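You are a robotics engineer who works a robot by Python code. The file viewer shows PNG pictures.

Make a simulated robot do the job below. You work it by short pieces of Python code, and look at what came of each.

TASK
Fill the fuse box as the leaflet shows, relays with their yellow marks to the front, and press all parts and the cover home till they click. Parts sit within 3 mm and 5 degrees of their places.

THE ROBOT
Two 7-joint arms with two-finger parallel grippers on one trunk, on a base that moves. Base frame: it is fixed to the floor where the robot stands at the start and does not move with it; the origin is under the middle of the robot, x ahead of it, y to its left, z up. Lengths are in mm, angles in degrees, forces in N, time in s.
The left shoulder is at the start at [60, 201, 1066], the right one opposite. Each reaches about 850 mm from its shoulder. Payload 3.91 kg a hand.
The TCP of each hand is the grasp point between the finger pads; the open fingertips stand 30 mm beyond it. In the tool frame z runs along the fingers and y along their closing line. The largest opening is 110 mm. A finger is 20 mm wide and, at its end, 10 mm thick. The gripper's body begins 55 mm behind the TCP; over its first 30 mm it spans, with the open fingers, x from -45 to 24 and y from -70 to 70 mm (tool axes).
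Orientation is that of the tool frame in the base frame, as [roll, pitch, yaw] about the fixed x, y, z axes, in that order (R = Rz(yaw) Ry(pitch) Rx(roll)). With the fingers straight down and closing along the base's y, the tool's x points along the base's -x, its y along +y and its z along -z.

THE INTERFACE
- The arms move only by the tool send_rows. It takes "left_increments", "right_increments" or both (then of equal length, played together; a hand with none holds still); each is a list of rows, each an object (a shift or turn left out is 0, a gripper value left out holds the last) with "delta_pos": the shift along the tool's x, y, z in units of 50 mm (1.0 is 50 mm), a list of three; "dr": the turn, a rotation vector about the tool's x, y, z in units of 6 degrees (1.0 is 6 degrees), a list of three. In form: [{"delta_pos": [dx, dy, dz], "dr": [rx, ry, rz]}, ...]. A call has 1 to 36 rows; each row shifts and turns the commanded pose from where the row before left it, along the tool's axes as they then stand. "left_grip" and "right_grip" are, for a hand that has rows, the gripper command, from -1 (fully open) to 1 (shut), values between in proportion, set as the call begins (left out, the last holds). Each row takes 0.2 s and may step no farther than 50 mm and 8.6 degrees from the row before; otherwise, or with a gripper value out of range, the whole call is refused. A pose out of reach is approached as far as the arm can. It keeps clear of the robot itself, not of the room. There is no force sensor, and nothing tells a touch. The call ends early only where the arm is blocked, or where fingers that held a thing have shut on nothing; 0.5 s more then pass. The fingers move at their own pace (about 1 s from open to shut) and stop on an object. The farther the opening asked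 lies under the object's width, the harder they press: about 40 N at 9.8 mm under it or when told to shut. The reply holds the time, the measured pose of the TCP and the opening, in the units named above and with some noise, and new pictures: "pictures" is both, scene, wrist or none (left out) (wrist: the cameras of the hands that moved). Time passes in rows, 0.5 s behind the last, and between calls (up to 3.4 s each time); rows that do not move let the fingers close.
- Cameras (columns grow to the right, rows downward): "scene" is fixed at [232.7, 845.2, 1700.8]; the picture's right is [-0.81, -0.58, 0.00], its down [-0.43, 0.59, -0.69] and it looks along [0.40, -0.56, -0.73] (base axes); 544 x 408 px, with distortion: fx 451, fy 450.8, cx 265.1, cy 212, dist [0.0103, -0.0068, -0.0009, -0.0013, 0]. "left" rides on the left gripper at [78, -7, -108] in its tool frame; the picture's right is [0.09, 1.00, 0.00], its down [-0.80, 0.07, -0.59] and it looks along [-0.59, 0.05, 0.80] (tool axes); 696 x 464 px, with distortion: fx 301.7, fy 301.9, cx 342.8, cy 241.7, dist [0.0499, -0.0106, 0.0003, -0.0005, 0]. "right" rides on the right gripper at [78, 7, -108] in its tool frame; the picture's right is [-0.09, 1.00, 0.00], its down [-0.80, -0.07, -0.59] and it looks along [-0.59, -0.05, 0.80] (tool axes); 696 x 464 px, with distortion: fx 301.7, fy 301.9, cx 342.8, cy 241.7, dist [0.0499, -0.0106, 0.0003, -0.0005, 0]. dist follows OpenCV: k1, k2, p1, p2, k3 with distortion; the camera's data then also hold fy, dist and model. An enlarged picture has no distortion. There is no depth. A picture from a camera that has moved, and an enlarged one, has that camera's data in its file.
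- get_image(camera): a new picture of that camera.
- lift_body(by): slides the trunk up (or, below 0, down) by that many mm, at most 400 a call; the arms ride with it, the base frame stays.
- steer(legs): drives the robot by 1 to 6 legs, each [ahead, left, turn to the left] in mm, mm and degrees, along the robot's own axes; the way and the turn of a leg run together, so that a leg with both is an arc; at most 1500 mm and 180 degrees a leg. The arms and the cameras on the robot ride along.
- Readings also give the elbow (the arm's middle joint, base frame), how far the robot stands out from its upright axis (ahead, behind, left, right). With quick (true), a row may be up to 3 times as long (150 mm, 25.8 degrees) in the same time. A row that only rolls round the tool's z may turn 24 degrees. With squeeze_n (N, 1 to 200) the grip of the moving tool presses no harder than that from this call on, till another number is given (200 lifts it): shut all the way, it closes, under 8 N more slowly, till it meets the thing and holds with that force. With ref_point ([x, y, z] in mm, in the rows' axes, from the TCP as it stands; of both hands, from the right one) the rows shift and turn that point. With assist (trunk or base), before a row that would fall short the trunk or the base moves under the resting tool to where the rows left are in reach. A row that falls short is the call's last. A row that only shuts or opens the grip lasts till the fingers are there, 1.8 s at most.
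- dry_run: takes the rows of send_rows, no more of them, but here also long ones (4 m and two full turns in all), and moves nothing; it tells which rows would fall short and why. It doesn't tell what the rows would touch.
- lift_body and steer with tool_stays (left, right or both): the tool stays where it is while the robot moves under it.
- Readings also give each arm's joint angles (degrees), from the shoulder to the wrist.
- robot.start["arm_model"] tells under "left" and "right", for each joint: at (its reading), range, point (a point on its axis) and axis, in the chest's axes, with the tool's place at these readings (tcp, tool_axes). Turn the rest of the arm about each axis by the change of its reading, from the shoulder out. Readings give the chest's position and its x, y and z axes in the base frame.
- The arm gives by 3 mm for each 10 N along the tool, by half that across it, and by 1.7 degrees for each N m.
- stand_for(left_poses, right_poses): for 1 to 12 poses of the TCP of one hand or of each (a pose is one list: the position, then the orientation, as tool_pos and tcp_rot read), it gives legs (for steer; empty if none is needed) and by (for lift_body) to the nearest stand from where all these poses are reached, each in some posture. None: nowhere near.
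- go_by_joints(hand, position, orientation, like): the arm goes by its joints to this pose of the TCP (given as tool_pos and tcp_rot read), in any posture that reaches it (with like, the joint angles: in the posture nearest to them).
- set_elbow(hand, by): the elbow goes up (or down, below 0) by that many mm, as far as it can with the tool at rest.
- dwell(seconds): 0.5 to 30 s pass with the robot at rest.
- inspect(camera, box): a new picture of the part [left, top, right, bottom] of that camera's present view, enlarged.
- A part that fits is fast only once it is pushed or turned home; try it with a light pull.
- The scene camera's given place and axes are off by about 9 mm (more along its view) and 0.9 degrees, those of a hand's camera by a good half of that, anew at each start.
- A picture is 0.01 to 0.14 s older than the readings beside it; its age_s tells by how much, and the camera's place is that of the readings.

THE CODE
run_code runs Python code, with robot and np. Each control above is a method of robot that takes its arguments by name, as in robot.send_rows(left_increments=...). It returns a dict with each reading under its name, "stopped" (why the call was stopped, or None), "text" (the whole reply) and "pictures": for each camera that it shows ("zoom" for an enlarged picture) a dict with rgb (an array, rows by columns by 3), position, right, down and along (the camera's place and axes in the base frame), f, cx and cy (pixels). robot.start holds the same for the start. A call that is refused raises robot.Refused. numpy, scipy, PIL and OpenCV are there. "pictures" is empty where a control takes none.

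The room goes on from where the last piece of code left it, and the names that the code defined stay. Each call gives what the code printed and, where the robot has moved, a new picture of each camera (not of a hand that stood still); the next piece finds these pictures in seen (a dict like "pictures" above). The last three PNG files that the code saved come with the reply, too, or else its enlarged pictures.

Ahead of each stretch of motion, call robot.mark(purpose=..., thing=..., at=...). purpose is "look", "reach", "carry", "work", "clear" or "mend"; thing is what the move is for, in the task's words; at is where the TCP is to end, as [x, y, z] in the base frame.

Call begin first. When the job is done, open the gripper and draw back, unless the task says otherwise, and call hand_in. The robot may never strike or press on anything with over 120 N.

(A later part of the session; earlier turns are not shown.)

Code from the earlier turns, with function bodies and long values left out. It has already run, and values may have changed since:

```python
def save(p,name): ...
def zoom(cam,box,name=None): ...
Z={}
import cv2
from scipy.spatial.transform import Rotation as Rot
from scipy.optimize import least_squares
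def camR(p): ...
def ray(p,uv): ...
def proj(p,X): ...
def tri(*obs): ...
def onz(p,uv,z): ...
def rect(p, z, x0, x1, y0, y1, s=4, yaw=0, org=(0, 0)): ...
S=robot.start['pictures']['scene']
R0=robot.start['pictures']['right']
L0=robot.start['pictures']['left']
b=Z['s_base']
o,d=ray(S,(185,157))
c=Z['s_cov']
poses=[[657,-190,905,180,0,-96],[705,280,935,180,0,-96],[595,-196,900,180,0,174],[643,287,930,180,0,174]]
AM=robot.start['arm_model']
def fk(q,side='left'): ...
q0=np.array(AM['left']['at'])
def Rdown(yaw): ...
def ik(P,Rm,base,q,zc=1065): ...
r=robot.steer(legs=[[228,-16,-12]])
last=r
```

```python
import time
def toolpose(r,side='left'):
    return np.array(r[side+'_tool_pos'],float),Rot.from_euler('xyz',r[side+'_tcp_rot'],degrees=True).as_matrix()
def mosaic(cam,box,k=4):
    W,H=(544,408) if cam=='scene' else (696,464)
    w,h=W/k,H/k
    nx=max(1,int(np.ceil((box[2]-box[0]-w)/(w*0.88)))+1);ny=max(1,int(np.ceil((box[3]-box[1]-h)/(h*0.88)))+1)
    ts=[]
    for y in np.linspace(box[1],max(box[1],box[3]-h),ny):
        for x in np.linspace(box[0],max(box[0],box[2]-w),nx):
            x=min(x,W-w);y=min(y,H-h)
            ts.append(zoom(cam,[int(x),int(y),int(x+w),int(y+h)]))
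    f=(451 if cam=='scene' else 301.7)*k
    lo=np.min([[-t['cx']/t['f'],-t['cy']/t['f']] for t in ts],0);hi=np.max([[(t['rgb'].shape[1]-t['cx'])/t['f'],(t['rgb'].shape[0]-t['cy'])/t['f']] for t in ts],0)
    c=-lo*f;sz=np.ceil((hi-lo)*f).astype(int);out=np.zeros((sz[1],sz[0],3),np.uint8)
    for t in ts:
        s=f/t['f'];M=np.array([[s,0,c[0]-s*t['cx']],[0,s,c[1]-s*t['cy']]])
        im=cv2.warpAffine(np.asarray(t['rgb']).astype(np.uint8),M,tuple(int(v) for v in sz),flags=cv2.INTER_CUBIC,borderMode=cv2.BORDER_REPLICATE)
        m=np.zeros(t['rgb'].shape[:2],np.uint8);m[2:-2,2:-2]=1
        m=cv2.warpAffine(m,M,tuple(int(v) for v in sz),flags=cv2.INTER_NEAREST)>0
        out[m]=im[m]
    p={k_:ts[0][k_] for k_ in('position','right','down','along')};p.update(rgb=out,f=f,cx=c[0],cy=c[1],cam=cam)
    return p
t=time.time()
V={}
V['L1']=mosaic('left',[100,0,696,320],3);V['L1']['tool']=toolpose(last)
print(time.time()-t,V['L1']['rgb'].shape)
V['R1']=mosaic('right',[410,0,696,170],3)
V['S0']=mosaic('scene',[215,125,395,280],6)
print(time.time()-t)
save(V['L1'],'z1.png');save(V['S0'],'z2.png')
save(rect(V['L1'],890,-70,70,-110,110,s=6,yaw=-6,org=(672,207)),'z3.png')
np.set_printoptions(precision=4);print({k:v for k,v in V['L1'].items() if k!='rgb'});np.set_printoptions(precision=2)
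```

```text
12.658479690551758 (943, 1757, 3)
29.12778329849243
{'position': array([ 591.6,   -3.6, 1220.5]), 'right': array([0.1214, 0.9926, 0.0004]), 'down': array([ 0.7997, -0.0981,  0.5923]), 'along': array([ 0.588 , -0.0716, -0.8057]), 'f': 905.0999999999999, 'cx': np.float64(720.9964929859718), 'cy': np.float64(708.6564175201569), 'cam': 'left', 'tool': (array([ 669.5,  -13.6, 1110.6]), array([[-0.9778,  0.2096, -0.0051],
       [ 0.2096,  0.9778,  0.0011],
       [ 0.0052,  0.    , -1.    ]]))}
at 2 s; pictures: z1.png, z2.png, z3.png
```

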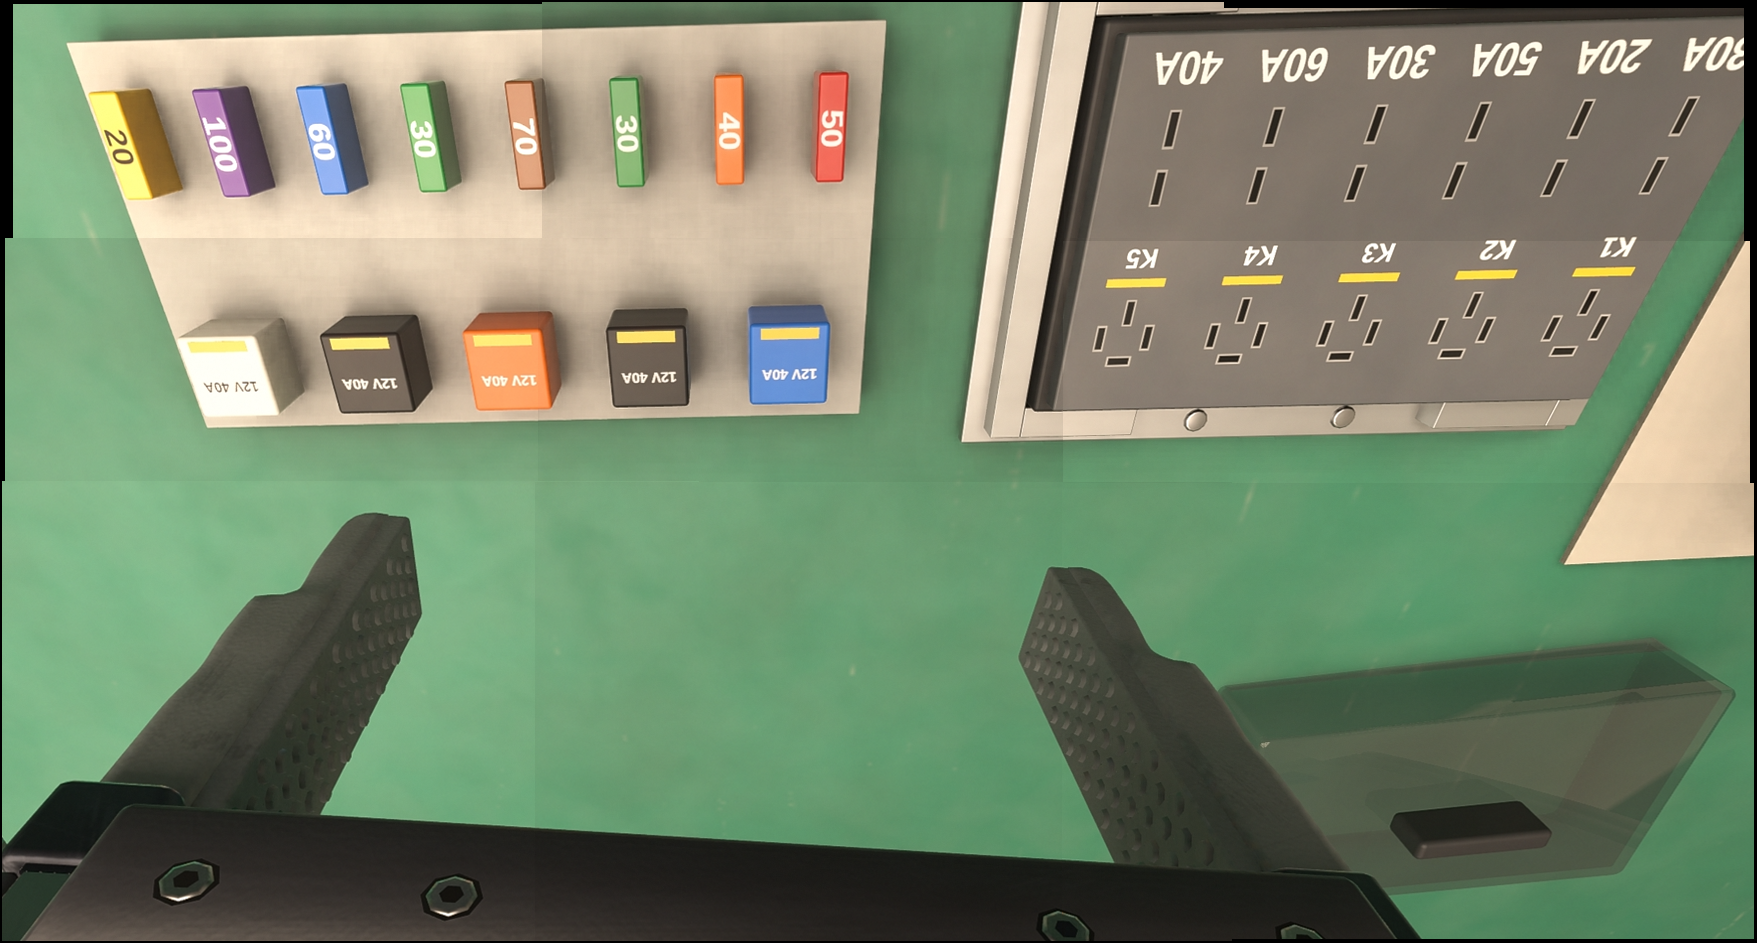

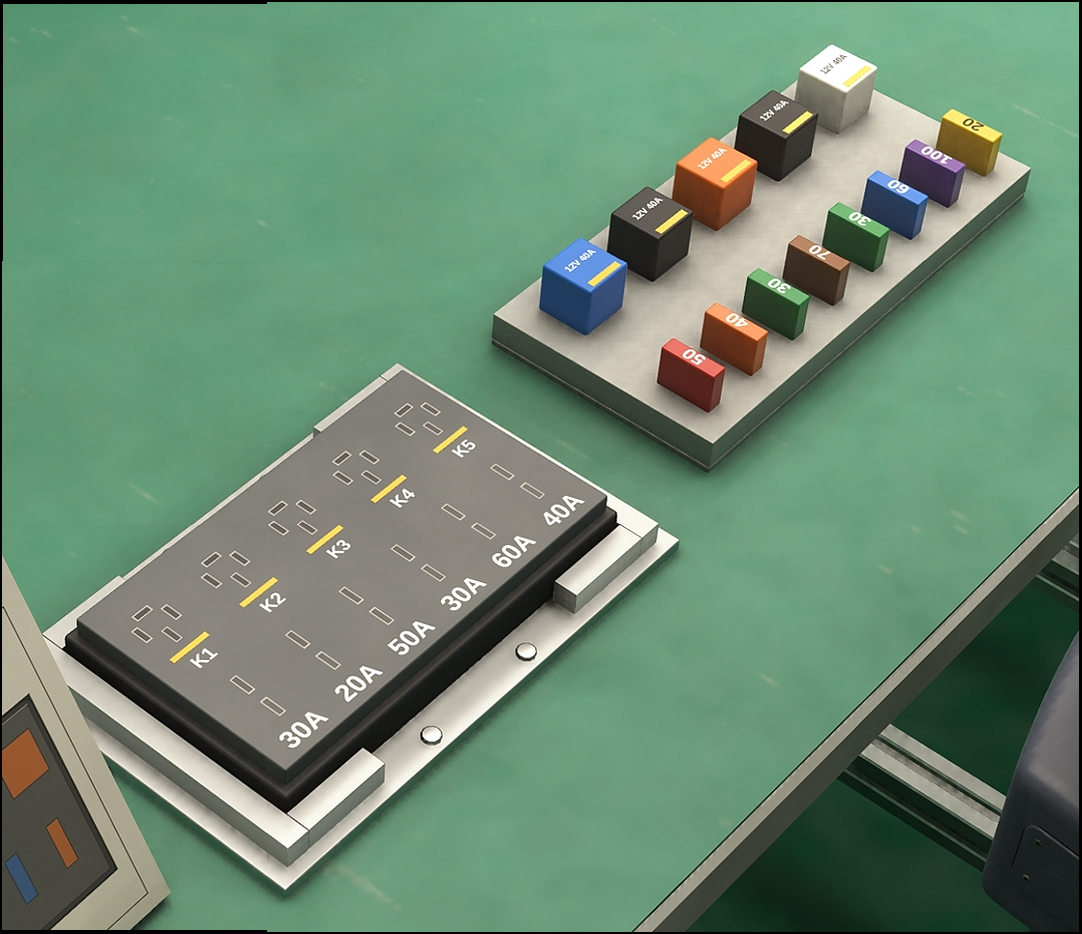

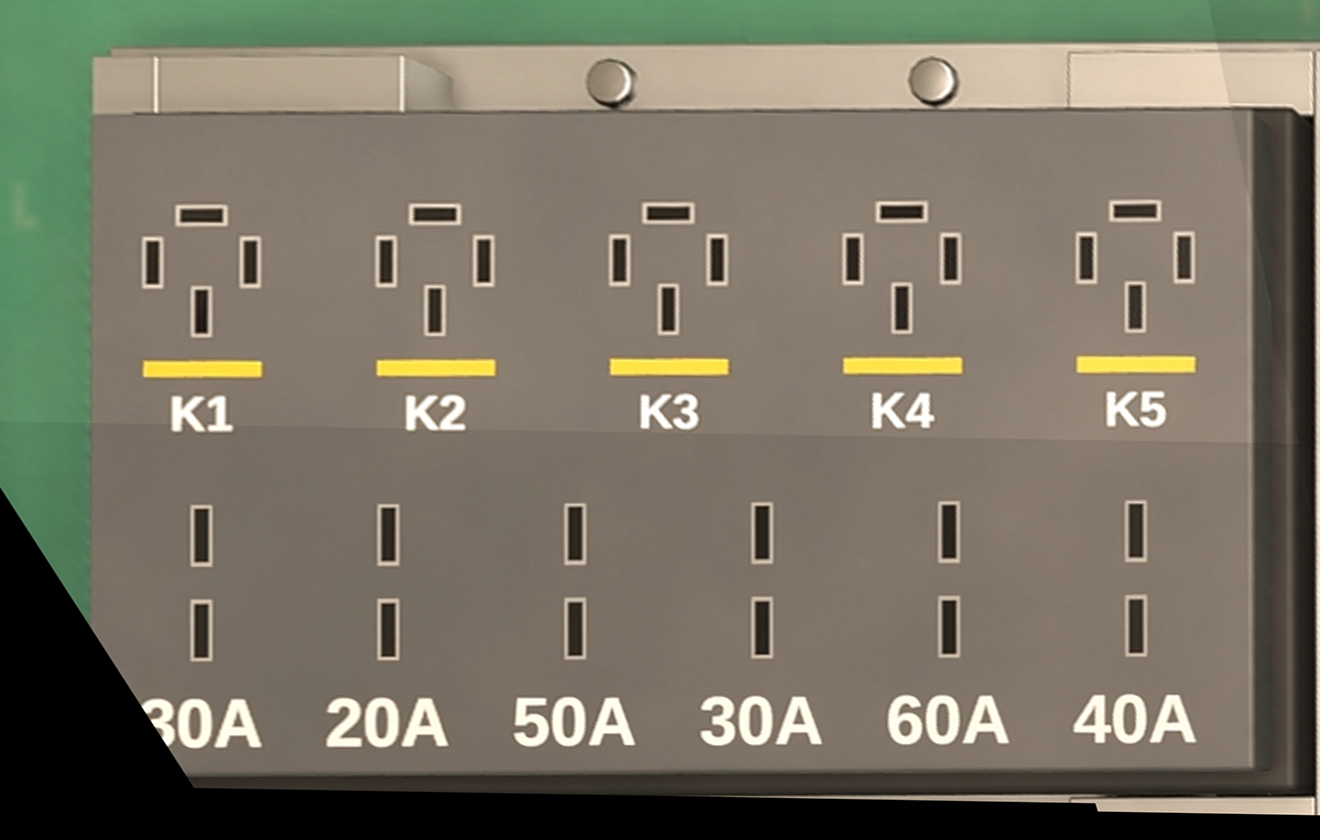

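```python
# box model (box frame: x back, y left, origin middle of the top)
FE=[]
for i in range(5):
    y=80-40*i
    FE+=[(f'K{i+1}b',39,y,3.7,8.9),(f'K{i+1}f',22.6,y,8.9,3.7),(f'K{i+1}l',31,y+8.4,8.9,3.7),(f'K{i+1}r',31,y-8.4,8.9,3.7),(f'K{i+1}y',12.6,y,2.8,20.3)]
for i in range(6):
    y=80-32*i
    FE+=[(f'F{i+1}b',-24+8.1,y,10.6,3.7),(f'F{i+1}f',-24-8.1,y,10.6,3.7)]
FD={f[0]:np.array([f[1],f[2],0.]) for f in FE}
def Rz(a): return Rot.from_euler('z',a,degrees=True).as_matrix()
def b2w(B,P): return np.atleast_2d(P)@Rz(B[3]).T+B[:3]
def withpose(p,pos,Rm):
    q=dict(p);q.update(position=np.array(pos),right=Rm[:,0],down=Rm[:,1],along=Rm[:,2]);return q
def orth(Rm):
    u,_,v=np.linalg.svd(Rm);return u@v
def corr(p,e):
    Rm=orth(camR(p));return withpose(p,p['position']+Rm@e[:3],Rm@Rot.from_rotvec(np.radians(e[3:])).as_matrix())
def tmpl(f,s):
    n,x,y,lx,ly=f;m=1.3
    h=int((lx/2+m)*s);w=int((ly/2+m)*s)
    X,Y=np.meshgrid(np.arange(-h,h+1)/s,np.arange(-w,w+1)/s,indexing='ij')
    def bx(a,b): return np.clip((a/2-abs(X))*s+.5,0,1)*np.clip((b/2-abs(Y))*s+.5,0,1)
    T=bx(lx,ly) if n[-1]=='y' else bx(lx,ly)-1.7*bx(lx-1.1,ly-1.1)
    return cv2.GaussianBlur(T.astype(np.float32),(0,0),0.2*s)
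def subpk(r):
    _,mx,_,(j,i)=cv2.minMaxLoc(r)
    if i in(0,r.shape[0]-1) or j in(0,r.shape[1]-1): return None
    di=.5*(r[i-1,j]-r[i+1,j])/(r[i-1,j]-2*r[i,j]+r[i+1,j]);dj=.5*(r[i,j-1]-r[i,j+1])/(r[i,j-1]-2*r[i,j]+r[i,j+1])
    return i+di-(r.shape[0]-1)/2,j+dj-(r.shape[1]-1)/2,mx
def detbox(p,B,rad=3,thr=0.7,s=8):
    im=rect(p,B[2],-70,70,-110,110,s=s,yaw=B[3],org=B[:2]);g=im[...,:2].astype(np.float32).mean(2);out={}
    for f in FE:
        T=tmpl(f,s);ci=int(round((70-f[1])*s));cj=int(round((110-f[2])*s));h=T.shape[0]//2+int(rad*s);w=T.shape[1]//2+int(rad*s)
        sub=g[ci-h:ci+h+1,cj-w:cj+w+1]
        if sub.std()<2: continue
        k=subpk(cv2.matchTemplate(sub,T,cv2.TM_CCOEFF_NORMED))
        if k is None or k[2]<(0.93 if f[0][-1]=='y' else thr): continue
        out[f[0]]=proj(p,b2w(B,[70-(ci+k[0])/s,110-(cj+k[1])/s,0]))[0]
    return out
def pnp(p,B,obs,w=(1/30,1/3)):
    X=b2w(B,np.array([FD[k] for k in obs]));U=np.array(list(obs.values()))
    s=least_squares(lambda e:np.r_[(proj(corr(p,e),X)-U).ravel(),e[:3]*w[0],e[3:]*w[1]],np.zeros(6),loss='soft_l1')
    return corr(p,s.x),s.x,np.sqrt(np.mean(s.fun[:-6]**2))
B=np.array([668,212,882,-5.8])
V['L0']=dict(Z['l_box'],cam='left');V['R0']=dict(Z['r_box'],cam='right')
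seed={'L1':{'F1f':(1683,116),'F6f':(1171,129),'K1b':(1562,351),'K5b':(1117,361)},
'S0':{'F1f':(273,706),'F6f':(532,490),'K1b':(142,613),'K5b':(403,410)},
'L0':{'F1f':(565,298),'F6f':(167,240),'K3y':(338,351),'K5y':(146,324),'F1b':(549,327)},
'R0':{'F1f':(612,224),'F5f':(286,223),'K3y':(348,312),'K1b':(502,360)}}
OB={};PN={}
for k in seed:
    q,e,rm=pnp(V[k],B,seed[k]);OB[k]=detbox(q,B,thr=.6);q,e,rm=pnp(V[k],B,OB[k]);PN[k]=q;print(k,len(OB[k]),e,rm)
for k in ('L1','S0'):
    d={n:((onz(PN[k],uv,B[2])-B[:3])@Rz(B[3])-FD[n])[:2] for n,uv in OB[k].items()}
    for t in ('Kb','Kf','Kl','Kr','Ky','Fb','Ff'): print(k,t,np.mean([v for n,v in d.items() if n[0]+n[-1]==t],0))
save(rect(PN['L1'],884,-70,70,-150,150,s=6,yaw=-6,org=(640,-85)),'z1.png')
```

```text
L1 37 [-0.15 -3.8  -3.52 -0.37 -0.03  0.08] 0.1758023370847345
S0 37 [-0.92 -1.02 16.7   0.51 -0.06 -0.95] 0.12060369680605985
L0 15 [-0.14 -4.06 -2.65 -0.31  0.06  0.02] 0.07271721135584452
R0 21 [ 0.15 -0.32 10.27  0.12  0.18  0.2 ] 0.17465204632743378
L1 Kb [0.01 0.02]
L1 Kf [-0.06  0.03]
L1 Kl [-0.02 -0.01]
L1 Kr [-0.02  0.05]
L1 Ky [ 0.09 -0.11]
L1 Fb [0.04 0.  ]
L1 Ff [-0.04  0.01]
S0 Kb [ 0.   -0.01]
S0 Kf [-0.04 -0.03]
S0 Kl [-0.01 -0.05]
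S0 Kr [-0.    0.02]
S0 Ky [0.05 0.09]
S0 Fb [0.03 0.01]
S0 Ff [-0.03 -0.03]
at 2 s; pictures: z1.png
```

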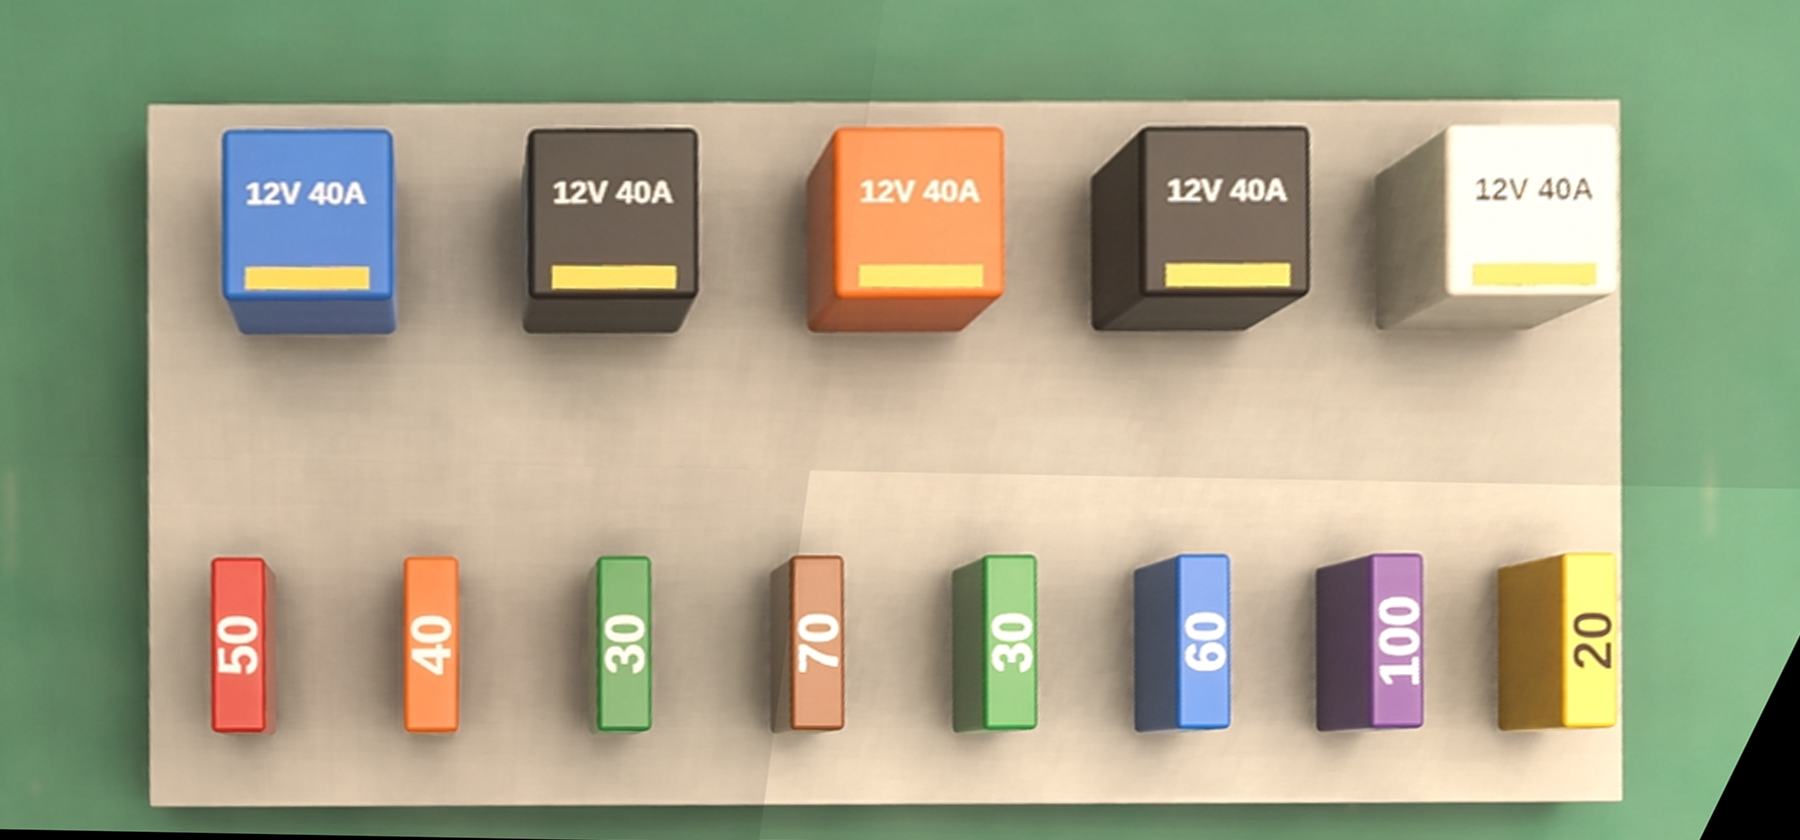

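```python
names=['Rblue','Rblack1','Rorange','Rblack2','Rwhite','f50','f40','f30a','f70','f30b','f60','f100','f20']
px=[(307.3,214),(613.6,213),(920.6,212),(1227.5,211),(1534,210),(238.5,644.8),(431.3,644),(624,643.4),(817,642.8),(1010.3,642),(1203.5,641.4),(1396.7,640.7),(1589.7,640)]
L1=PN['L1'];S0=PN['S0']
def fromrect(uv,z):
    P=b2w(np.array([640,-85,884,-6]),[70-uv[1]/6,150-uv[0]/6,0]);return onz(L1,proj(L1,P)[0],z)
print(tri((L1,(789.5,333.5)),(S0,(604.5,273.5))),tri((L1,(359.5,343.5)),(S0,(797,122))))
PT={n:fromrect(uv,892 if n[0]=='R' else 887) for n,uv in zip(names,px)}
TY=-5.8
def half(n): return (12.6,12) if n[0]=='R' else (12,3.6)
def mkT(n,s=8):
    a,b=half(n);return rect(L1,PT[n][2],-a-1e-6,a,-b-1e-6,b,s=s,yaw=TY,org=PT[n][:2])
def half(n): return (12.75,12) if n[0]=='R' else (12,3.625)
def norm(im):
    im=im.astype(np.float32);return im
def detpart(p,n,P,yaw,rad=3,s=8,rows=None):
    a,b=half(n);im=rect(p,P[2],-a-rad-1e-6,a+rad,-b-rad-1e-6,b+rad,s=s,yaw=yaw,org=P[:2])
    if im.std()<2: return None
    k=subpk(cv2.matchTemplate(norm(im),norm(TP[n]),cv2.TM_CCOEFF_NORMED))
    if k is None: return None
    return proj(p,b2w(np.r_[P,yaw],[-k[0]/s,-k[1]/s,0]))[0],k[2]
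for it in range(2):
    TP={n:mkT(n) for n in names}
    for n in names:
        uv,sc=detpart(S0,n,PT[n],TY,rad=5);u1=proj(L1,PT[n])[0]
        X,res=tri((L1,u1),(S0,uv));PT[n]=onz(L1,u1,X[2])
        OB['L1'][n]=u1;OB['S0'][n]=uv
        if it: print(n,X,res,round(sc,2),(X-B[:3])@Rz(B[3]))
TP={n:mkT(n) for n in names}
print('tray top',tri((L1,(885.5,20.5)),(S0,(712,443))),tri((L1,(859.5,413)),(S0,(492.5,315.5))),tri((L1,(67,43)),(S0,(1031,171))))
print('plate',tri((L1,(1195,420)),(S0,(0,0)))[1]*0, 'table',tri((PN['L0'],(77,65)),(S0,(678,547))))
```

```text
(array([671.81,  10.48, 891.99]), array([0.14, 0.14])) (array([ 656.82, -138.45,  892.04]), array([0.01, 0.01]))
Rblue [682.19   9.36 891.94] [0.03 0.03] 0.98 [  34.6  -200.17    9.94]
Rblack1 [677.12 -40.24 891.91] [0. 0.] 0.98 [  34.56 -250.03    9.91]
Rorange [672.06 -89.92 892.  ] [0.02 0.02] 0.96 [  34.55 -299.97   10.  ]
Rblack2 [ 666.95 -139.54  892.15] [0.01 0.01] 0.97 [  34.48 -349.85   10.15]
Rwhite [ 661.85 -188.99  892.4 ] [0.01 0.01] 0.94 [  34.4  -399.56   10.4 ]
f50 [614.04  28.29 886.92] [0.02 0.02] 0.93 [ -35.12 -188.22    4.92]
f40 [610.87  -3.39 886.94] [0.05 0.05] 0.93 [ -35.07 -220.06    4.94]
f30a [607.6  -35.06 887.11] [0.02 0.02] 0.96 [ -35.13 -251.89    5.11]
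f70 [604.36 -66.8  886.92] [0. 0.] 0.94 [ -35.14 -283.81    4.92]
f30b [601.14 -98.54 887.07] [0. 0.] 0.96 [ -35.13 -315.71    5.07]
f60 [ 597.9  -130.3   887.03] [0.01 0.01] 0.94 [ -35.15 -347.63    5.03]
f100 [ 594.68 -162.01  887.1 ] [0.01 0.01] 0.94 [ -35.15 -379.51    5.1 ]
f20 [ 591.45 -193.68  887.2 ] [0.03 0.03] 0.93 [ -35.16 -411.34    5.2 ]
tray top (array([589.47,  48.87, 864.34]), array([0.03, 0.03])) (array([712.49,  36.83, 863.61]), array([0.19, 0.19])) (array([ 562.98, -210.64,  861.73]), array([0.11, 0.11]))
plate [0. 0.] table (array([575.14,  97.18, 847.64]), array([0.63, 0.63]))
at 2 s; pictures: none, as the robot has not moved
```

```python
from scipy.spatial.transform import Slerp
CMD={'left':[np.array([669.2,-13.6,1111.0]),Rdown(167.9)],'right':[np.array([582.2,-306.5,1151.4]),Rdown(167.9)]}
def rows_from(side,poses):
    P,Rm=CMD[side];rows=[]
    for Pn,Rn in poses:
        rows.append({'delta_pos':[float(v) for v in Rm.T@(Pn-P)/50],'dr':[float(v) for v in np.degrees(Rot.from_matrix(Rm.T@Rn).as_rotvec())/6]});P,Rm=Pn,Rn
    return rows
def path(side,wps,Rn=None,step=40,n=None,rad=25,rspan=(0,1)):
    P0,R0_=CMD[side];pts=[P0]+[np.array(w,float) for w in wps];dense=[pts[0]]
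    for i in range(1,len(pts)-1):
        a,b,c=pts[i-1:i+2];r_=min(rad,np.linalg.norm(b-a)*.5,np.linalg.norm(c-b)*.5)
        s=b+(a-b)/np.linalg.norm(a-b)*r_;e=b+(c-b)/np.linalg.norm(c-b)*r_
        dense+=[(1-t)**2*s+2*t*(1-t)*b+t*t*e for t in np.linspace(0,1,12)]
    dense=np.array(dense+[pts[-1]]);L=np.r_[0,np.cumsum(np.linalg.norm(np.diff(dense,axis=0),axis=1)+1e-9)]
    if Rn is None: Rn=R0_
    rv=Rot.from_matrix(R0_.T@Rn).as_rotvec();ang=np.degrees(np.linalg.norm(rv))
    def prof(n):
        w=np.minimum(np.minimum(np.arange(1,n+1),np.arange(n,0,-1)),3.);u=np.cumsum(w)/w.sum();v=np.clip((u-rspan[0])/(rspan[1]-rspan[0]),0,1);return u,v
    if n is None:
        n=1
        while True:
            u,v=prof(n)
            if np.diff(np.r_[0,u]).max()*L[-1]<=step and np.diff(np.r_[0,v]).max()*ang<=8.3: break
            n+=1
    u,v=prof(n)
    return [(np.array([np.interp(a*L[-1],L,dense[:,k]) for k in range(3)]),R0_@Rot.from_rotvec(rv*b).as_matrix()) for a,b in zip(u,v)]
LOG=[]
def play(poses,width=None,rposes=None,quiet=False,**kw):
    global last
    a=dict(left_increments=rows_from('left',poses),**kw)
    if width is not None: a['left_grip']=float(1-width/55)
    if rposes is not None: a['right_increments']=rows_from('right',rposes)
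    r=robot.send_rows(**a);last=r
    CMD['left']=list(poses[-1])
    if rposes is not None: CMD['right']=list(rposes[-1])
    P,Rm=toolpose(r);LOG.append((CMD['left'][0].copy(),CMD['left'][1].copy(),r))
    if not quiet or r['stopped']: print('t',r['clock'],'cmd',CMD['left'][0],'meas-cmd',P-CMD['left'][0],'rot',np.degrees(Rot.from_matrix(Rm@CMD['left'][1].T).as_rotvec()),'w',r['left_width'],'stopped',r['stopped'])
    if r['stopped']: raise RuntimeError(r['text'])
    return r
def go(wps,Rn=None,width=None,step=40,n=None,rad=25,rspan=(0,1),**kw):
    return play(path('left',wps,Rn,step,n,rad,rspan),width,**kw)
tgt=[677.1,-40.2,955]
pl=path('left',[tgt],Rdown(-95.8));pr=path('right',[[545,-445,1151]],n=len(pl))
d=robot.dry_run(left_increments=rows_from('left',pl),right_increments=rows_from('right',pr));print(len(pl),d['text'])
```

```text
14 every row is in reach
at 2 s; pictures: scene
```

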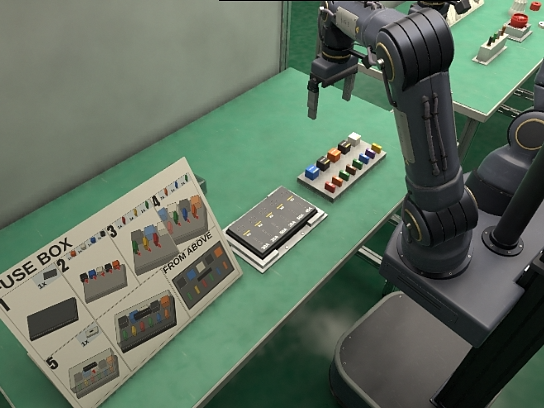

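```python
Z['fingL110']=zoom('left',[160,165,276,242]);Z['fingR110']=zoom('left',[410,180,526,257])
Z['cover_L1']=zoom('left',[500,195,696,325])
robot.mark(purpose='reach',thing='black relay',at=tgt)
r=play(pl,width=44,rposes=pr);print(r['text'])
V['L2']=mosaic('left',[130,0,600,300],3);V['L2']['tool']=toolpose(last);save(V['L2'],'z1.png')
```

```text
t 5.9 cmd [677.1 -40.2 955. ] meas-cmd [-1.8 -0.2  0.8] rot [-0.01 -0.1  -0.  ] w 43.6 stopped None
clock: 5.9
left_tool_pos: [675.3, -40.4, 955.8]
left_tcp_rot: [-179.9, 0.0, -95.8]
left_width: 43.6
left_joint angles: [-33.3, 35.1, -18.5, 102.7, -11.2, 50.2, 121.4]
left_elbow: [484.6, 103.8, 1362.6]
right_tool_pos: [543.7, -443.7, 1153.1]
right_tcp_rot: [179.8, -0.1, 167.9]
right_width: 110.0
right_joint angles: [5.6, 4.2, 2.7, 89.1, -20.3, 85.9, -1.5]
right_elbow: [240.9, -370.5, 1378.1]
left joints allow a turn about the tool's z of: [330.0, -110.0]
right joints allow a turn about the tool's z of: [170.0, -170.0]
trunk travel left (down, up): [-510.0, 80.0]
robot x, y, heading: [224.1, -40.2, -12.1]
stands out: [500.0, 287.0, 297.0, 398.0]
chest position: [226.7, -40.0, 1064.9]
chest axes: [[0.9781, -0.2081, -0.0016], [0.2081, 0.9781, 0.0006], [0.0014, -0.0009, 1.0]]
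at 6 s; pictures: scene, right, left, z1.png
```

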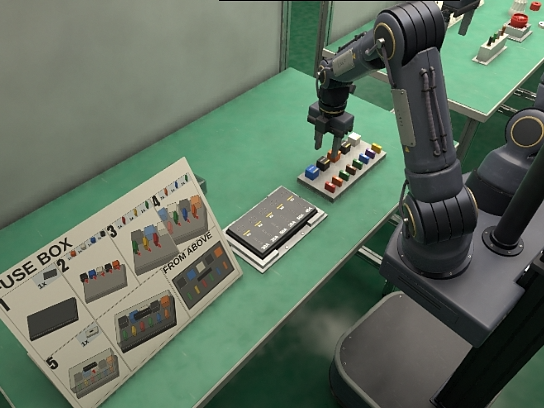

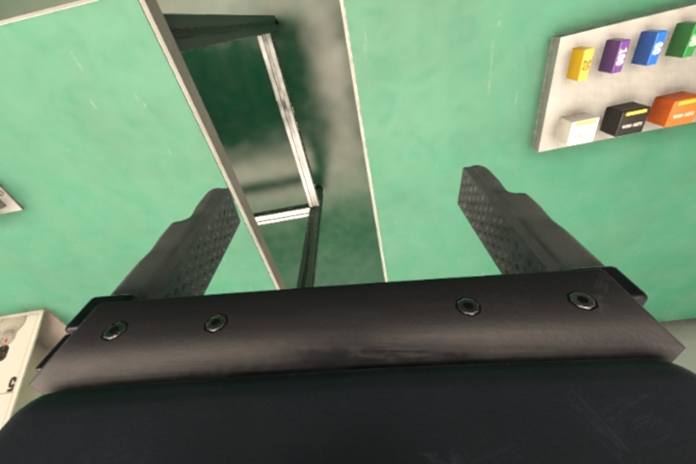

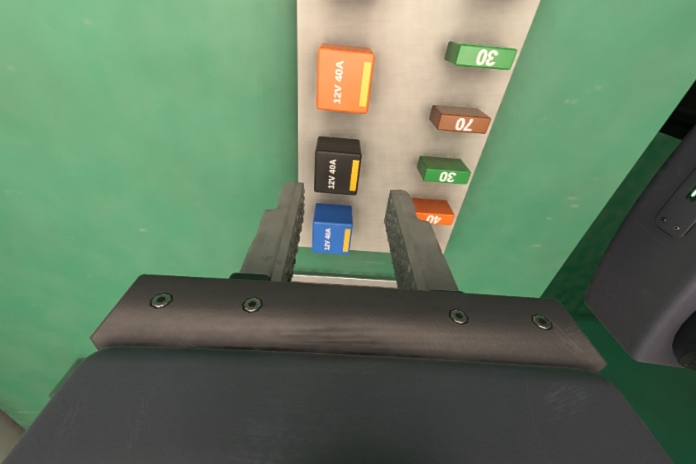

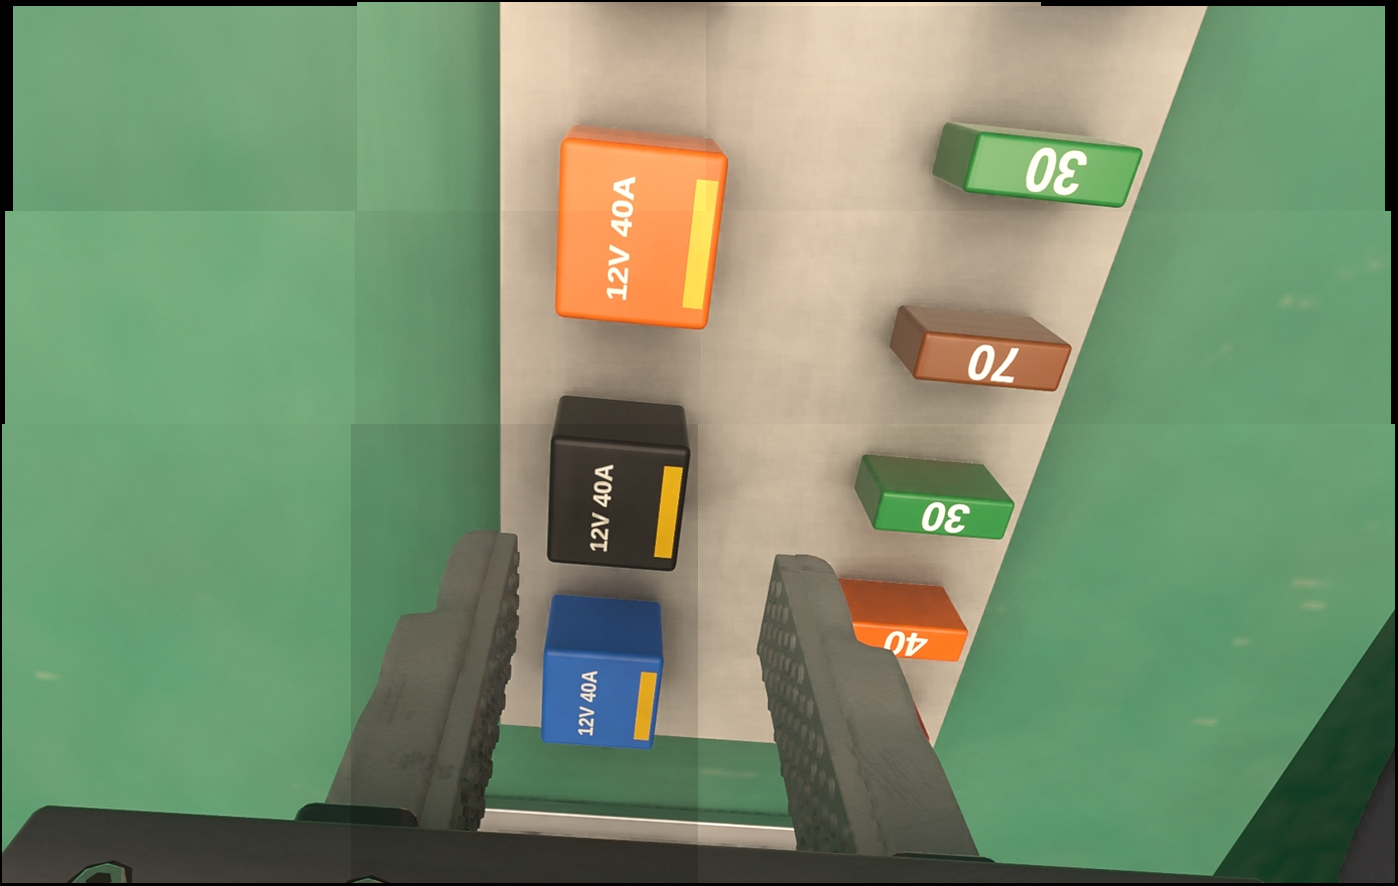

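```python
Z['fing44']=zoom('left',[262,165,436,281],'z2.png')
EL=np.array([-0.15,-3.9,-3,-.35,0,.05])
q=corr(V['L2'],EL);OB['L2']={}
for n in names:
    d=detpart(q,n,PT[n],TY,rad=9)
    if d and d[1]>.75: OB['L2'][n]=d[0];print(n,d[1],onz(q,d[0],PT[n][2])-PT[n])
for k in ('L1','L2'):
    P,Rm=V[k]['tool'];print(k,Rm.T@(V[k]['position']-P),(Rm.T@camR(V[k])).ravel()*100)
P,Rm=toolpose(robot.start);print(Rm.T@(L0['position']-P),(Rm.T@camR(L0)).ravel()*100)
SC=1.0
def BA(keys,sp=0.5,sr=0.08,verbose=True):
    global B,EL,ES,ER,PT,SC,DV
    keys=list(keys);hk=[k for k in keys if V[k]['cam']!='scene']
    def unp(x):
        return x[:4],x[4],dict(left=x[5:11],right=x[11:17],scene=x[17:23]),dict(zip(names,x[23:62].reshape(-1,3))),dict(zip(hk,x[62:].reshape(-1,6)))
    def f(x,ret=False):
        B_,sc,E,P,D=unp(x);res=[];per={}
        for k in keys:
            q=corr(V[k],E[V[k]['cam']]+D.get(k,0))
            X=np.array([b2w(B_,FD[n]*sc)[0] if n in FD else P[n] for n in OB[k]]);U=np.array(list(OB[k].values()))
            w=np.array([1/.3 if n in FD else 1/.6 for n in OB[k]])[:,None]
            per[k]=(q,np.sqrt(np.mean((proj(q,X)-U)**2)));res.append(((proj(q,X)-U)*w).ravel())
        if ret: return per
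        for c,(a,b) in dict(left=(3,.3),right=(3,.3),scene=(8,.6)).items(): res.append(E[c]/np.r_[[a]*3,[b]*3])
        for k in hk: res.append(D[k]/np.r_[[sp]*3,[sr]*3]/(3 if k in('L0','R0') else 1))
        res.append([(sc-1)/SCS]);return np.concatenate(res)
    x0=np.r_[B,1,EL,np.zeros(12),np.ravel([PT[n] for n in names]),np.zeros(6*len(hk))]
    s=least_squares(f,x0,x_scale='jac');B,SC,E,PT,DV=unp(s.x);EL,ER,ES=E['left'],E['right'],E['scene']
    per=f(s.x,True)
    for k in keys: PN[k]=per[k][0]
    if verbose:
        sd=np.sqrt(np.diag(np.linalg.inv(s.jac.T@s.jac)))
        print('B',B,'+-',sd[:4],'scale %.4f +- %.4f'%(SC,sd[4]));print('EL',EL,'+-',sd[5:11]);print('ES',ES,'ER',ER)
        for k in keys: print(k,len(OB[k]),round(per[k][1],2),DV.get(k))
SCS=0.01
BA(['L0','L1','L2','R0','S0'])
print(PT['Rblack1'],PT['f50'])
save(np.hstack([Z['fingL110']['rgb'],Z['fingR110']['rgb']]),'z1.png')
```

```text
Rblue 0.9829234480857849 [ 1.23 -2.76  0.  ]
Rblack1 0.9586589336395264 [ 1.25 -2.99  0.  ]
Rorange 0.929522693157196 [ 1.31 -3.29  0.  ]
f40 0.804590106010437 [ 0.89 -3.09  0.  ]
f30a 0.985129177570343 [ 1.02 -3.28  0.  ]
f70 0.9661669135093689 [ 0.92 -3.31  0.  ]
f30b 0.9497981071472168 [ 0.95 -3.54  0.  ]
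L1 [  78.84   -6.55 -109.49] [  8.94 -79.94 -59.42  99.6    7.17   5.32   0.01 -59.65  80.26]
L2 [  76.75   -6.58 -110.79] [  8.95 -80.03 -59.29  99.6    7.14   5.41  -0.08 -59.53  80.35]
[  78.2   -6.9 -110.1] [  8.75 -80.12 -59.19  99.61   6.99   5.27  -0.08 -59.43  80.43]
B [670.54 211.16 885.72  -5.89] +- [0.85 0.87 2.45 0.17] scale 1.0015 +- 0.0031
EL [-0.89  0.23 -4.84 -0.32 -0.07  0.16] +- [0.61 1.43 1.8  0.09 0.12 0.15]
ES [-3.46 -5.1  13.82  0.51 -0.01 -0.88] ER [-0.43  2.64  5.82  0.06  0.06  0.16]
L0 15 0.07 [ 0.18 -0.27 -0.12  0.01  0.07 -0.06]
L1 50 0.16 [-0.07  0.31 -0.65 -0.03  0.    0.01]
L2 7 0.09 [ 0.02 -0.27  0.52  0.01 -0.02  0.01]
R0 21 0.18 [-0.11  0.66  1.45  0.04  0.04  0.1 ]
S0 50 0.11 None
[679.28 -41.35 895.79] [616.21  27.28 890.65]
at 6 s; pictures: z2.png, z1.png
```

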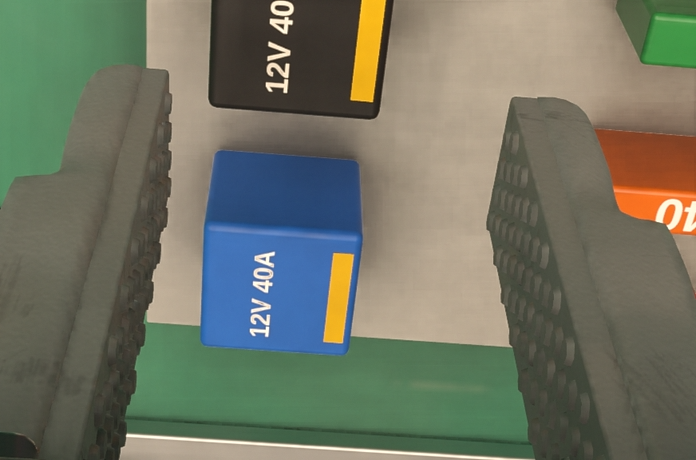

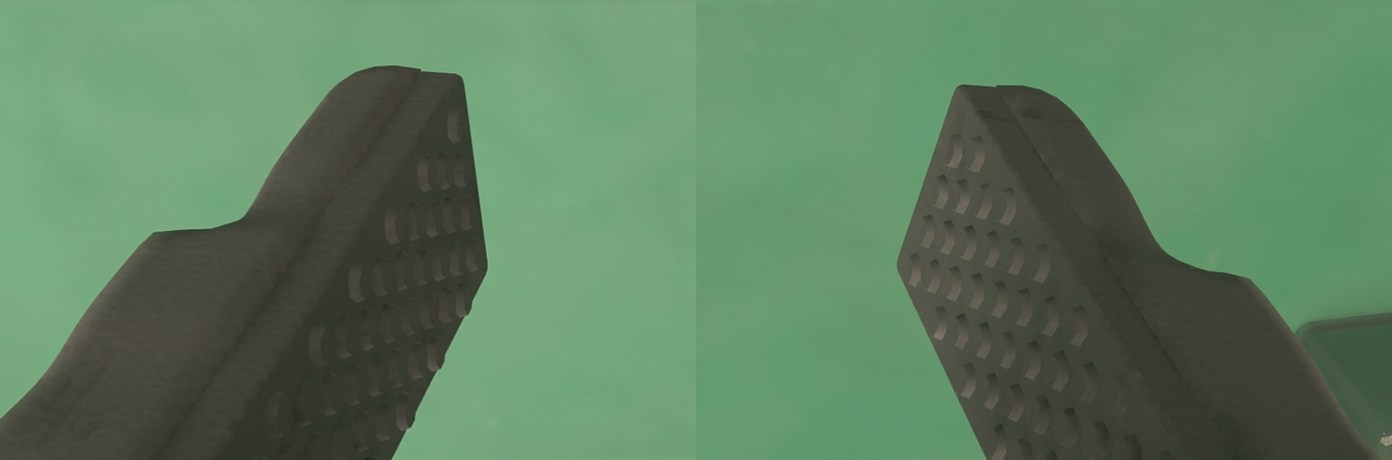

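```python
MR=orth(np.array([[8.85,-80.05,-59.28],[99.6,7.1,5.3],[-0.04,-59.52,80.36]])/100);MT=np.array([78,-6.8,-110.])
def hand_nom(p):
    Rh=orth(camR(p))@MR.T;return p['position']-Rh@MT,Rh
def intool(p): return corr(withpose(p,MT,MR),EL)
def hand_of(q):
    c=intool(q);Rh=orth(camR(q))@camR(c).T;return q['position']-Rh@c['position'],Rh
def ony(p,uv,y):
    o,d=ray(p,uv);return o+d*(y-o[1])/d[1]
for z in (26,28,30,32):
    print(z,[onz(intool(Z[k]),uv,z)[:2] for k,uv in [('fingL110',(462,75)),('fingR110',(262,86)),('fing44',(168,70)),('fing44',(511,98)),('fingL110',(488,267)),('fingR110',(201,267)),('fing44',(488,226))]])
Ph,Rh=hand_of(PN['L2']);print(Ph,Rot.from_matrix(Rh).as_euler('xyz',degrees=True),hand_nom(V['L2'])[0],Rh.T@(PT['Rblack1']-Ph))
# relay height from the near face's lower edge
def onplane(p,uv,P,nrm):
    o,d=ray(p,uv);return o+d*((P-o)@nrm)/(d@nrm)
ny=Rz(TY)[:,1]
print(onplane(PN['L2'],(607,599),PT['Rblue']-14*ny,ny)-PT['Rblue'],onplane(PN['L2'],(622,401),PT['Rblack1']-14*ny,ny)-PT['Rblack1'],onplane(PN['L2'],(925,459),PT['f30a']-4.45*ny,ny)-PT['f30a'])
```

```text
26 [array([ 11.39, -54.1 ]), array([11.36, 55.17]), array([ 11.46, -21.68]), array([11.27, 22.52]), array([ -7.21, -54.01]), array([-7.51, 55.2 ]), array([-8.49, 22.87])]
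28 [array([ 10.4 , -54.76]), array([10.37, 56.07]), array([ 10.47, -21.88]), array([10.28, 22.96]), array([ -8.47, -54.67]), array([-8.77, 56.1 ]), array([-9.76, 23.31])]
30 [array([  9.41, -55.42]), array([ 9.38, 56.97]), array([  9.48, -22.08]), array([ 9.29, 23.39]), array([ -9.72, -55.33]), array([-10.02,  57.01]), array([-11.03,  23.75])]
32 [array([  8.42, -56.08]), array([ 8.39, 57.87]), array([  8.49, -22.27]), array([ 8.3 , 23.83]), array([-10.98, -55.98]), array([-11.28,  57.91]), array([-12.3 ,  24.19])]
[675.09 -39.03 956.01] [-179.92    0.    -95.76] [675.07 -39.11 956.61] [ 1.89 -4.32 60.23]
[ -1.16 -13.95 -25.37] [ -0.93 -13.98 -25.31] [ -0.61  -4.41 -21.76]
at 6 s; pictures: none, as the robot has not moved
```

```python
GC=np.array([0,0.65,0.])
def goal(Pd,Rd,Ph,Rh):
    # command that brings the true hand from (Ph,Rh) to (Pd,Rd)
    return CMD['left'][0]+(Pd-Ph),Rd@Rh.T@CMD['left'][1]
TY=B[3]
def locate(p,parts=(),box=True,rad=3,thr=.8,sp=1.0,sr=.1,tag=None):
    q=corr(p,EL);ob=detbox(q,B,rad=rad,thr=.75) if box else {}
    for n in parts:
        d=detpart(q,n,PT[n],TY,rad=rad)
        if d and d[1]>thr+.08: ob[n]=d[0]
    X=np.array([b2w(B,FD[n]*SC)[0] if n in FD else PT[n] for n in ob]);U=np.array(list(ob.values()))
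    s=least_squares(lambda e:np.r_[(proj(corr(p,EL+e),X)-U).ravel()/.4,e[:3]/sp,e[3:]/sr],np.zeros(6),loss='soft_l1')
    q=corr(p,EL+s.x);print('locate',len(ob),'rms px %.2f'%(.4*np.sqrt(np.mean(s.fun[:-6]**2))),'dev',s.x)
    if tag: V[tag]=p;OB[tag]=ob;PN[tag]=q
    return q
RR=Rdown(TY-90)
Pd=PT['Rblack1']+[0,0,11]-RR@GC
c,Rc=goal(Pd,RR,Ph,Rh)
robot.mark(purpose='reach',thing='black relay',at=[float(v) for v in Pd])
go([c+[0,0,24],c],Rc,step=18,rad=10)
q=locate(mosaic('left',[230,0,640,280],3),names,box=False,tag='L3');Ph,Rh=hand_of(q)
print(Ph-Pd,Rot.from_matrix(Rh).as_euler('xyz',degrees=True),'part in tool',Rh.T@(PT['Rblack1']-Ph),'true-cmd',Ph-CMD['left'][0]);save(q,'z1.png')
```

```text
t 7.1 cmd [681.93 -42.59 905.78] meas-cmd [-1.43  0.69 -0.78] rot [ 0.09 -0.09  0.03] w 43.6 stopped None
locate 5 rms px 0.15 dev [ 0.03 -0.64 -0.66 -0.03 -0.05  0.05]
[-0.26  0.17 -0.62] [179.94   0.08 -95.8 ] part in tool [ 0.15  0.36 10.38] true-cmd [-2.27  1.33  0.39]
at 7 s; pictures: scene, left, z1.png
```

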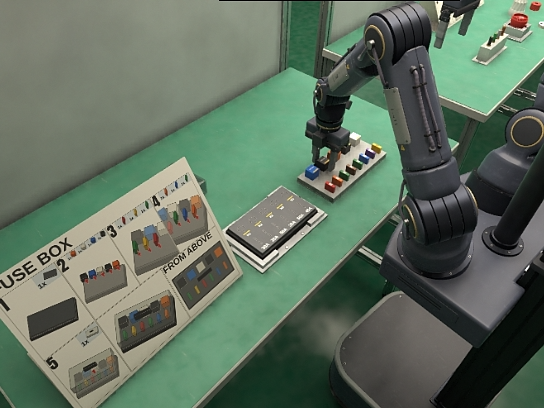

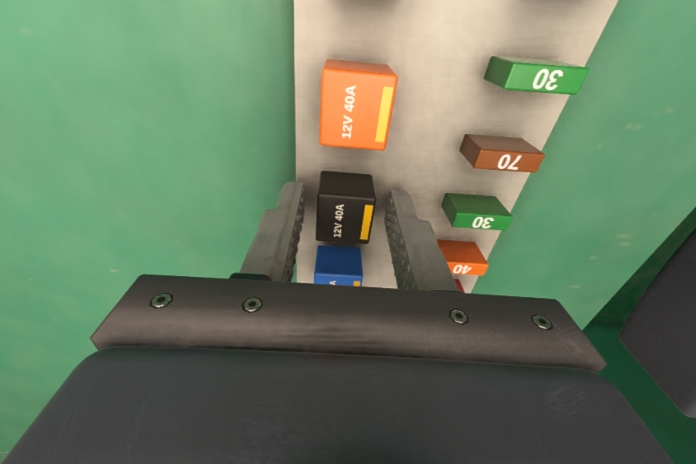

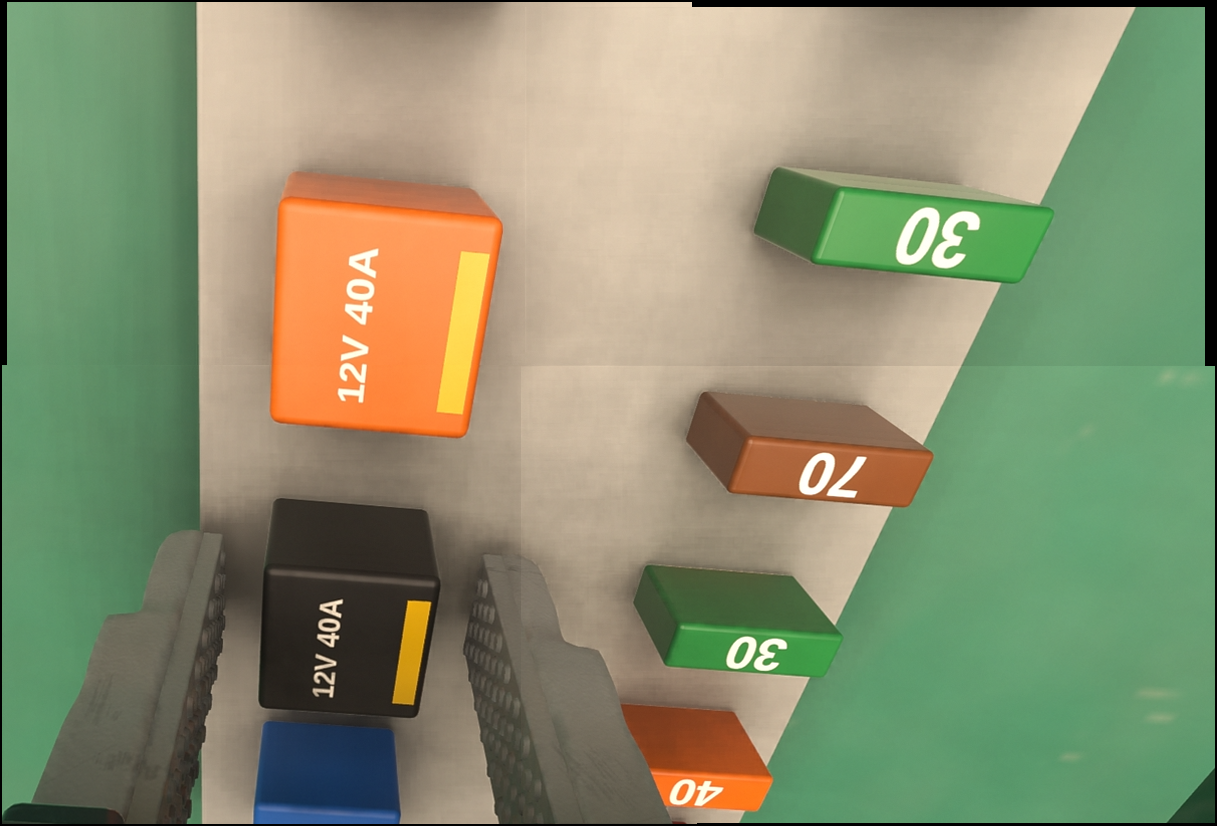

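```python
from scipy.ndimage import map_coordinates
HB=[262,145,436,261]
def dims(n): return (14,14,26) if n[0]=='R' else (14.6,4.45,22)
def part_in_tool(n,Ph,Rh): return Rh.T@(PT[n]-Ph),Rh.T@Rz(TY)
def samp(p,X,sig):
    key='_b%g'%sig
    if key not in p: p[key]=cv2.GaussianBlur(np.asarray(p['rgb']).astype(np.float32),(0,0),sig)
    uv=proj(p,X);v=np.stack([map_coordinates(p[key][...,c],[uv[:,1],uv[:,0]],order=1,mode='nearest') for c in range(3)],1)
    v=v-v.mean(0);return v/v.std()
def track(n,pref,Tref,pnew,T0=None,prior=(3,3)):
    a,b,h=dims(n);xs,ys=np.meshgrid(np.arange(-a+.7,a-.69,.2),np.arange(-b+.7,b-.69,.2));M=np.stack([xs.ravel(),ys.ravel(),0*xs.ravel()],1)
    if T0 is None: T0=Tref
    e=np.zeros(6);pref=dict(pref);pnew=dict(pnew)
    def T(e): return T0[0]+e[:3],Rot.from_rotvec(np.radians(e[3:])).as_matrix()@T0[1]
    for sig,pw in ((6,30),(3,10),(1.2,1)):
        ref=samp(pref,M@Tref[1].T+Tref[0],sig)
        def f(e):
            t=T(e);return np.r_[(samp(pnew,M@t[1].T+t[0],sig)-ref).ravel(),pw*e[:3]/prior[0],pw*e[3:]/prior[1]]
        def J(e):
            f0=f(e);return np.stack([(f(e+np.eye(6)[i]*.02)-f0)/.02 for i in range(6)],1)
        s=least_squares(f,e,jac=J,max_nfev=20);e=s.x
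    print('track',e,'res %.2f'%np.sqrt(np.mean(s.fun**2)))
    return T(e)
def overlay(p,n,T,col=(0,255,255),im=None):
    a,b,h=dims(n);im=np.ascontiguousarray(np.asarray(p['rgb']).astype(np.uint8)) if im is None else im
    C=np.array([[x,y,z] for z in(0,-h) for x,y in((a,b),(a,-b),(-a,-b),(-a,b))]);uv=proj(p,C@T[1].T+T[0])
    for i,j in [(0,1),(1,2),(2,3),(3,0),(4,5),(5,6),(6,7),(7,4),(0,4),(1,5),(2,6),(3,7)]:
        cv2.line(im,tuple(int(v*16) for v in uv[i]),tuple(int(v*16) for v in uv[j]),col,1,cv2.LINE_AA,4)
    return im
def grip(width,**kw): return play([tuple(CMD['left'])],width=width,**kw)
cur='Rblack1';Tref=part_in_tool(cur,Ph,Rh);pref=intool(zoom('left',HB))
grip(0)
p1=intool(zoom('left',HB));T1=track(cur,pref,Tref,p1)
save(np.hstack([overlay(pref,cur,Tref),overlay(p1,cur,T1)]),'z1.png')
print(hand_nom(zoom('left',HB))[0]-hand_nom(V['L3'])[0])
```

```text
t 8.2 cmd [681.93 -42.59 905.78] meas-cmd [-1.53  0.89  0.42] rot [0.11 0.11 0.03] w 26.9 stopped None
track [ 0.11  0.72  1.    0.16 -0.09 -0.05] res 0.13
[ 0.67 -0.99  1.82]
at 8 s; pictures: scene, left, z1.png
```

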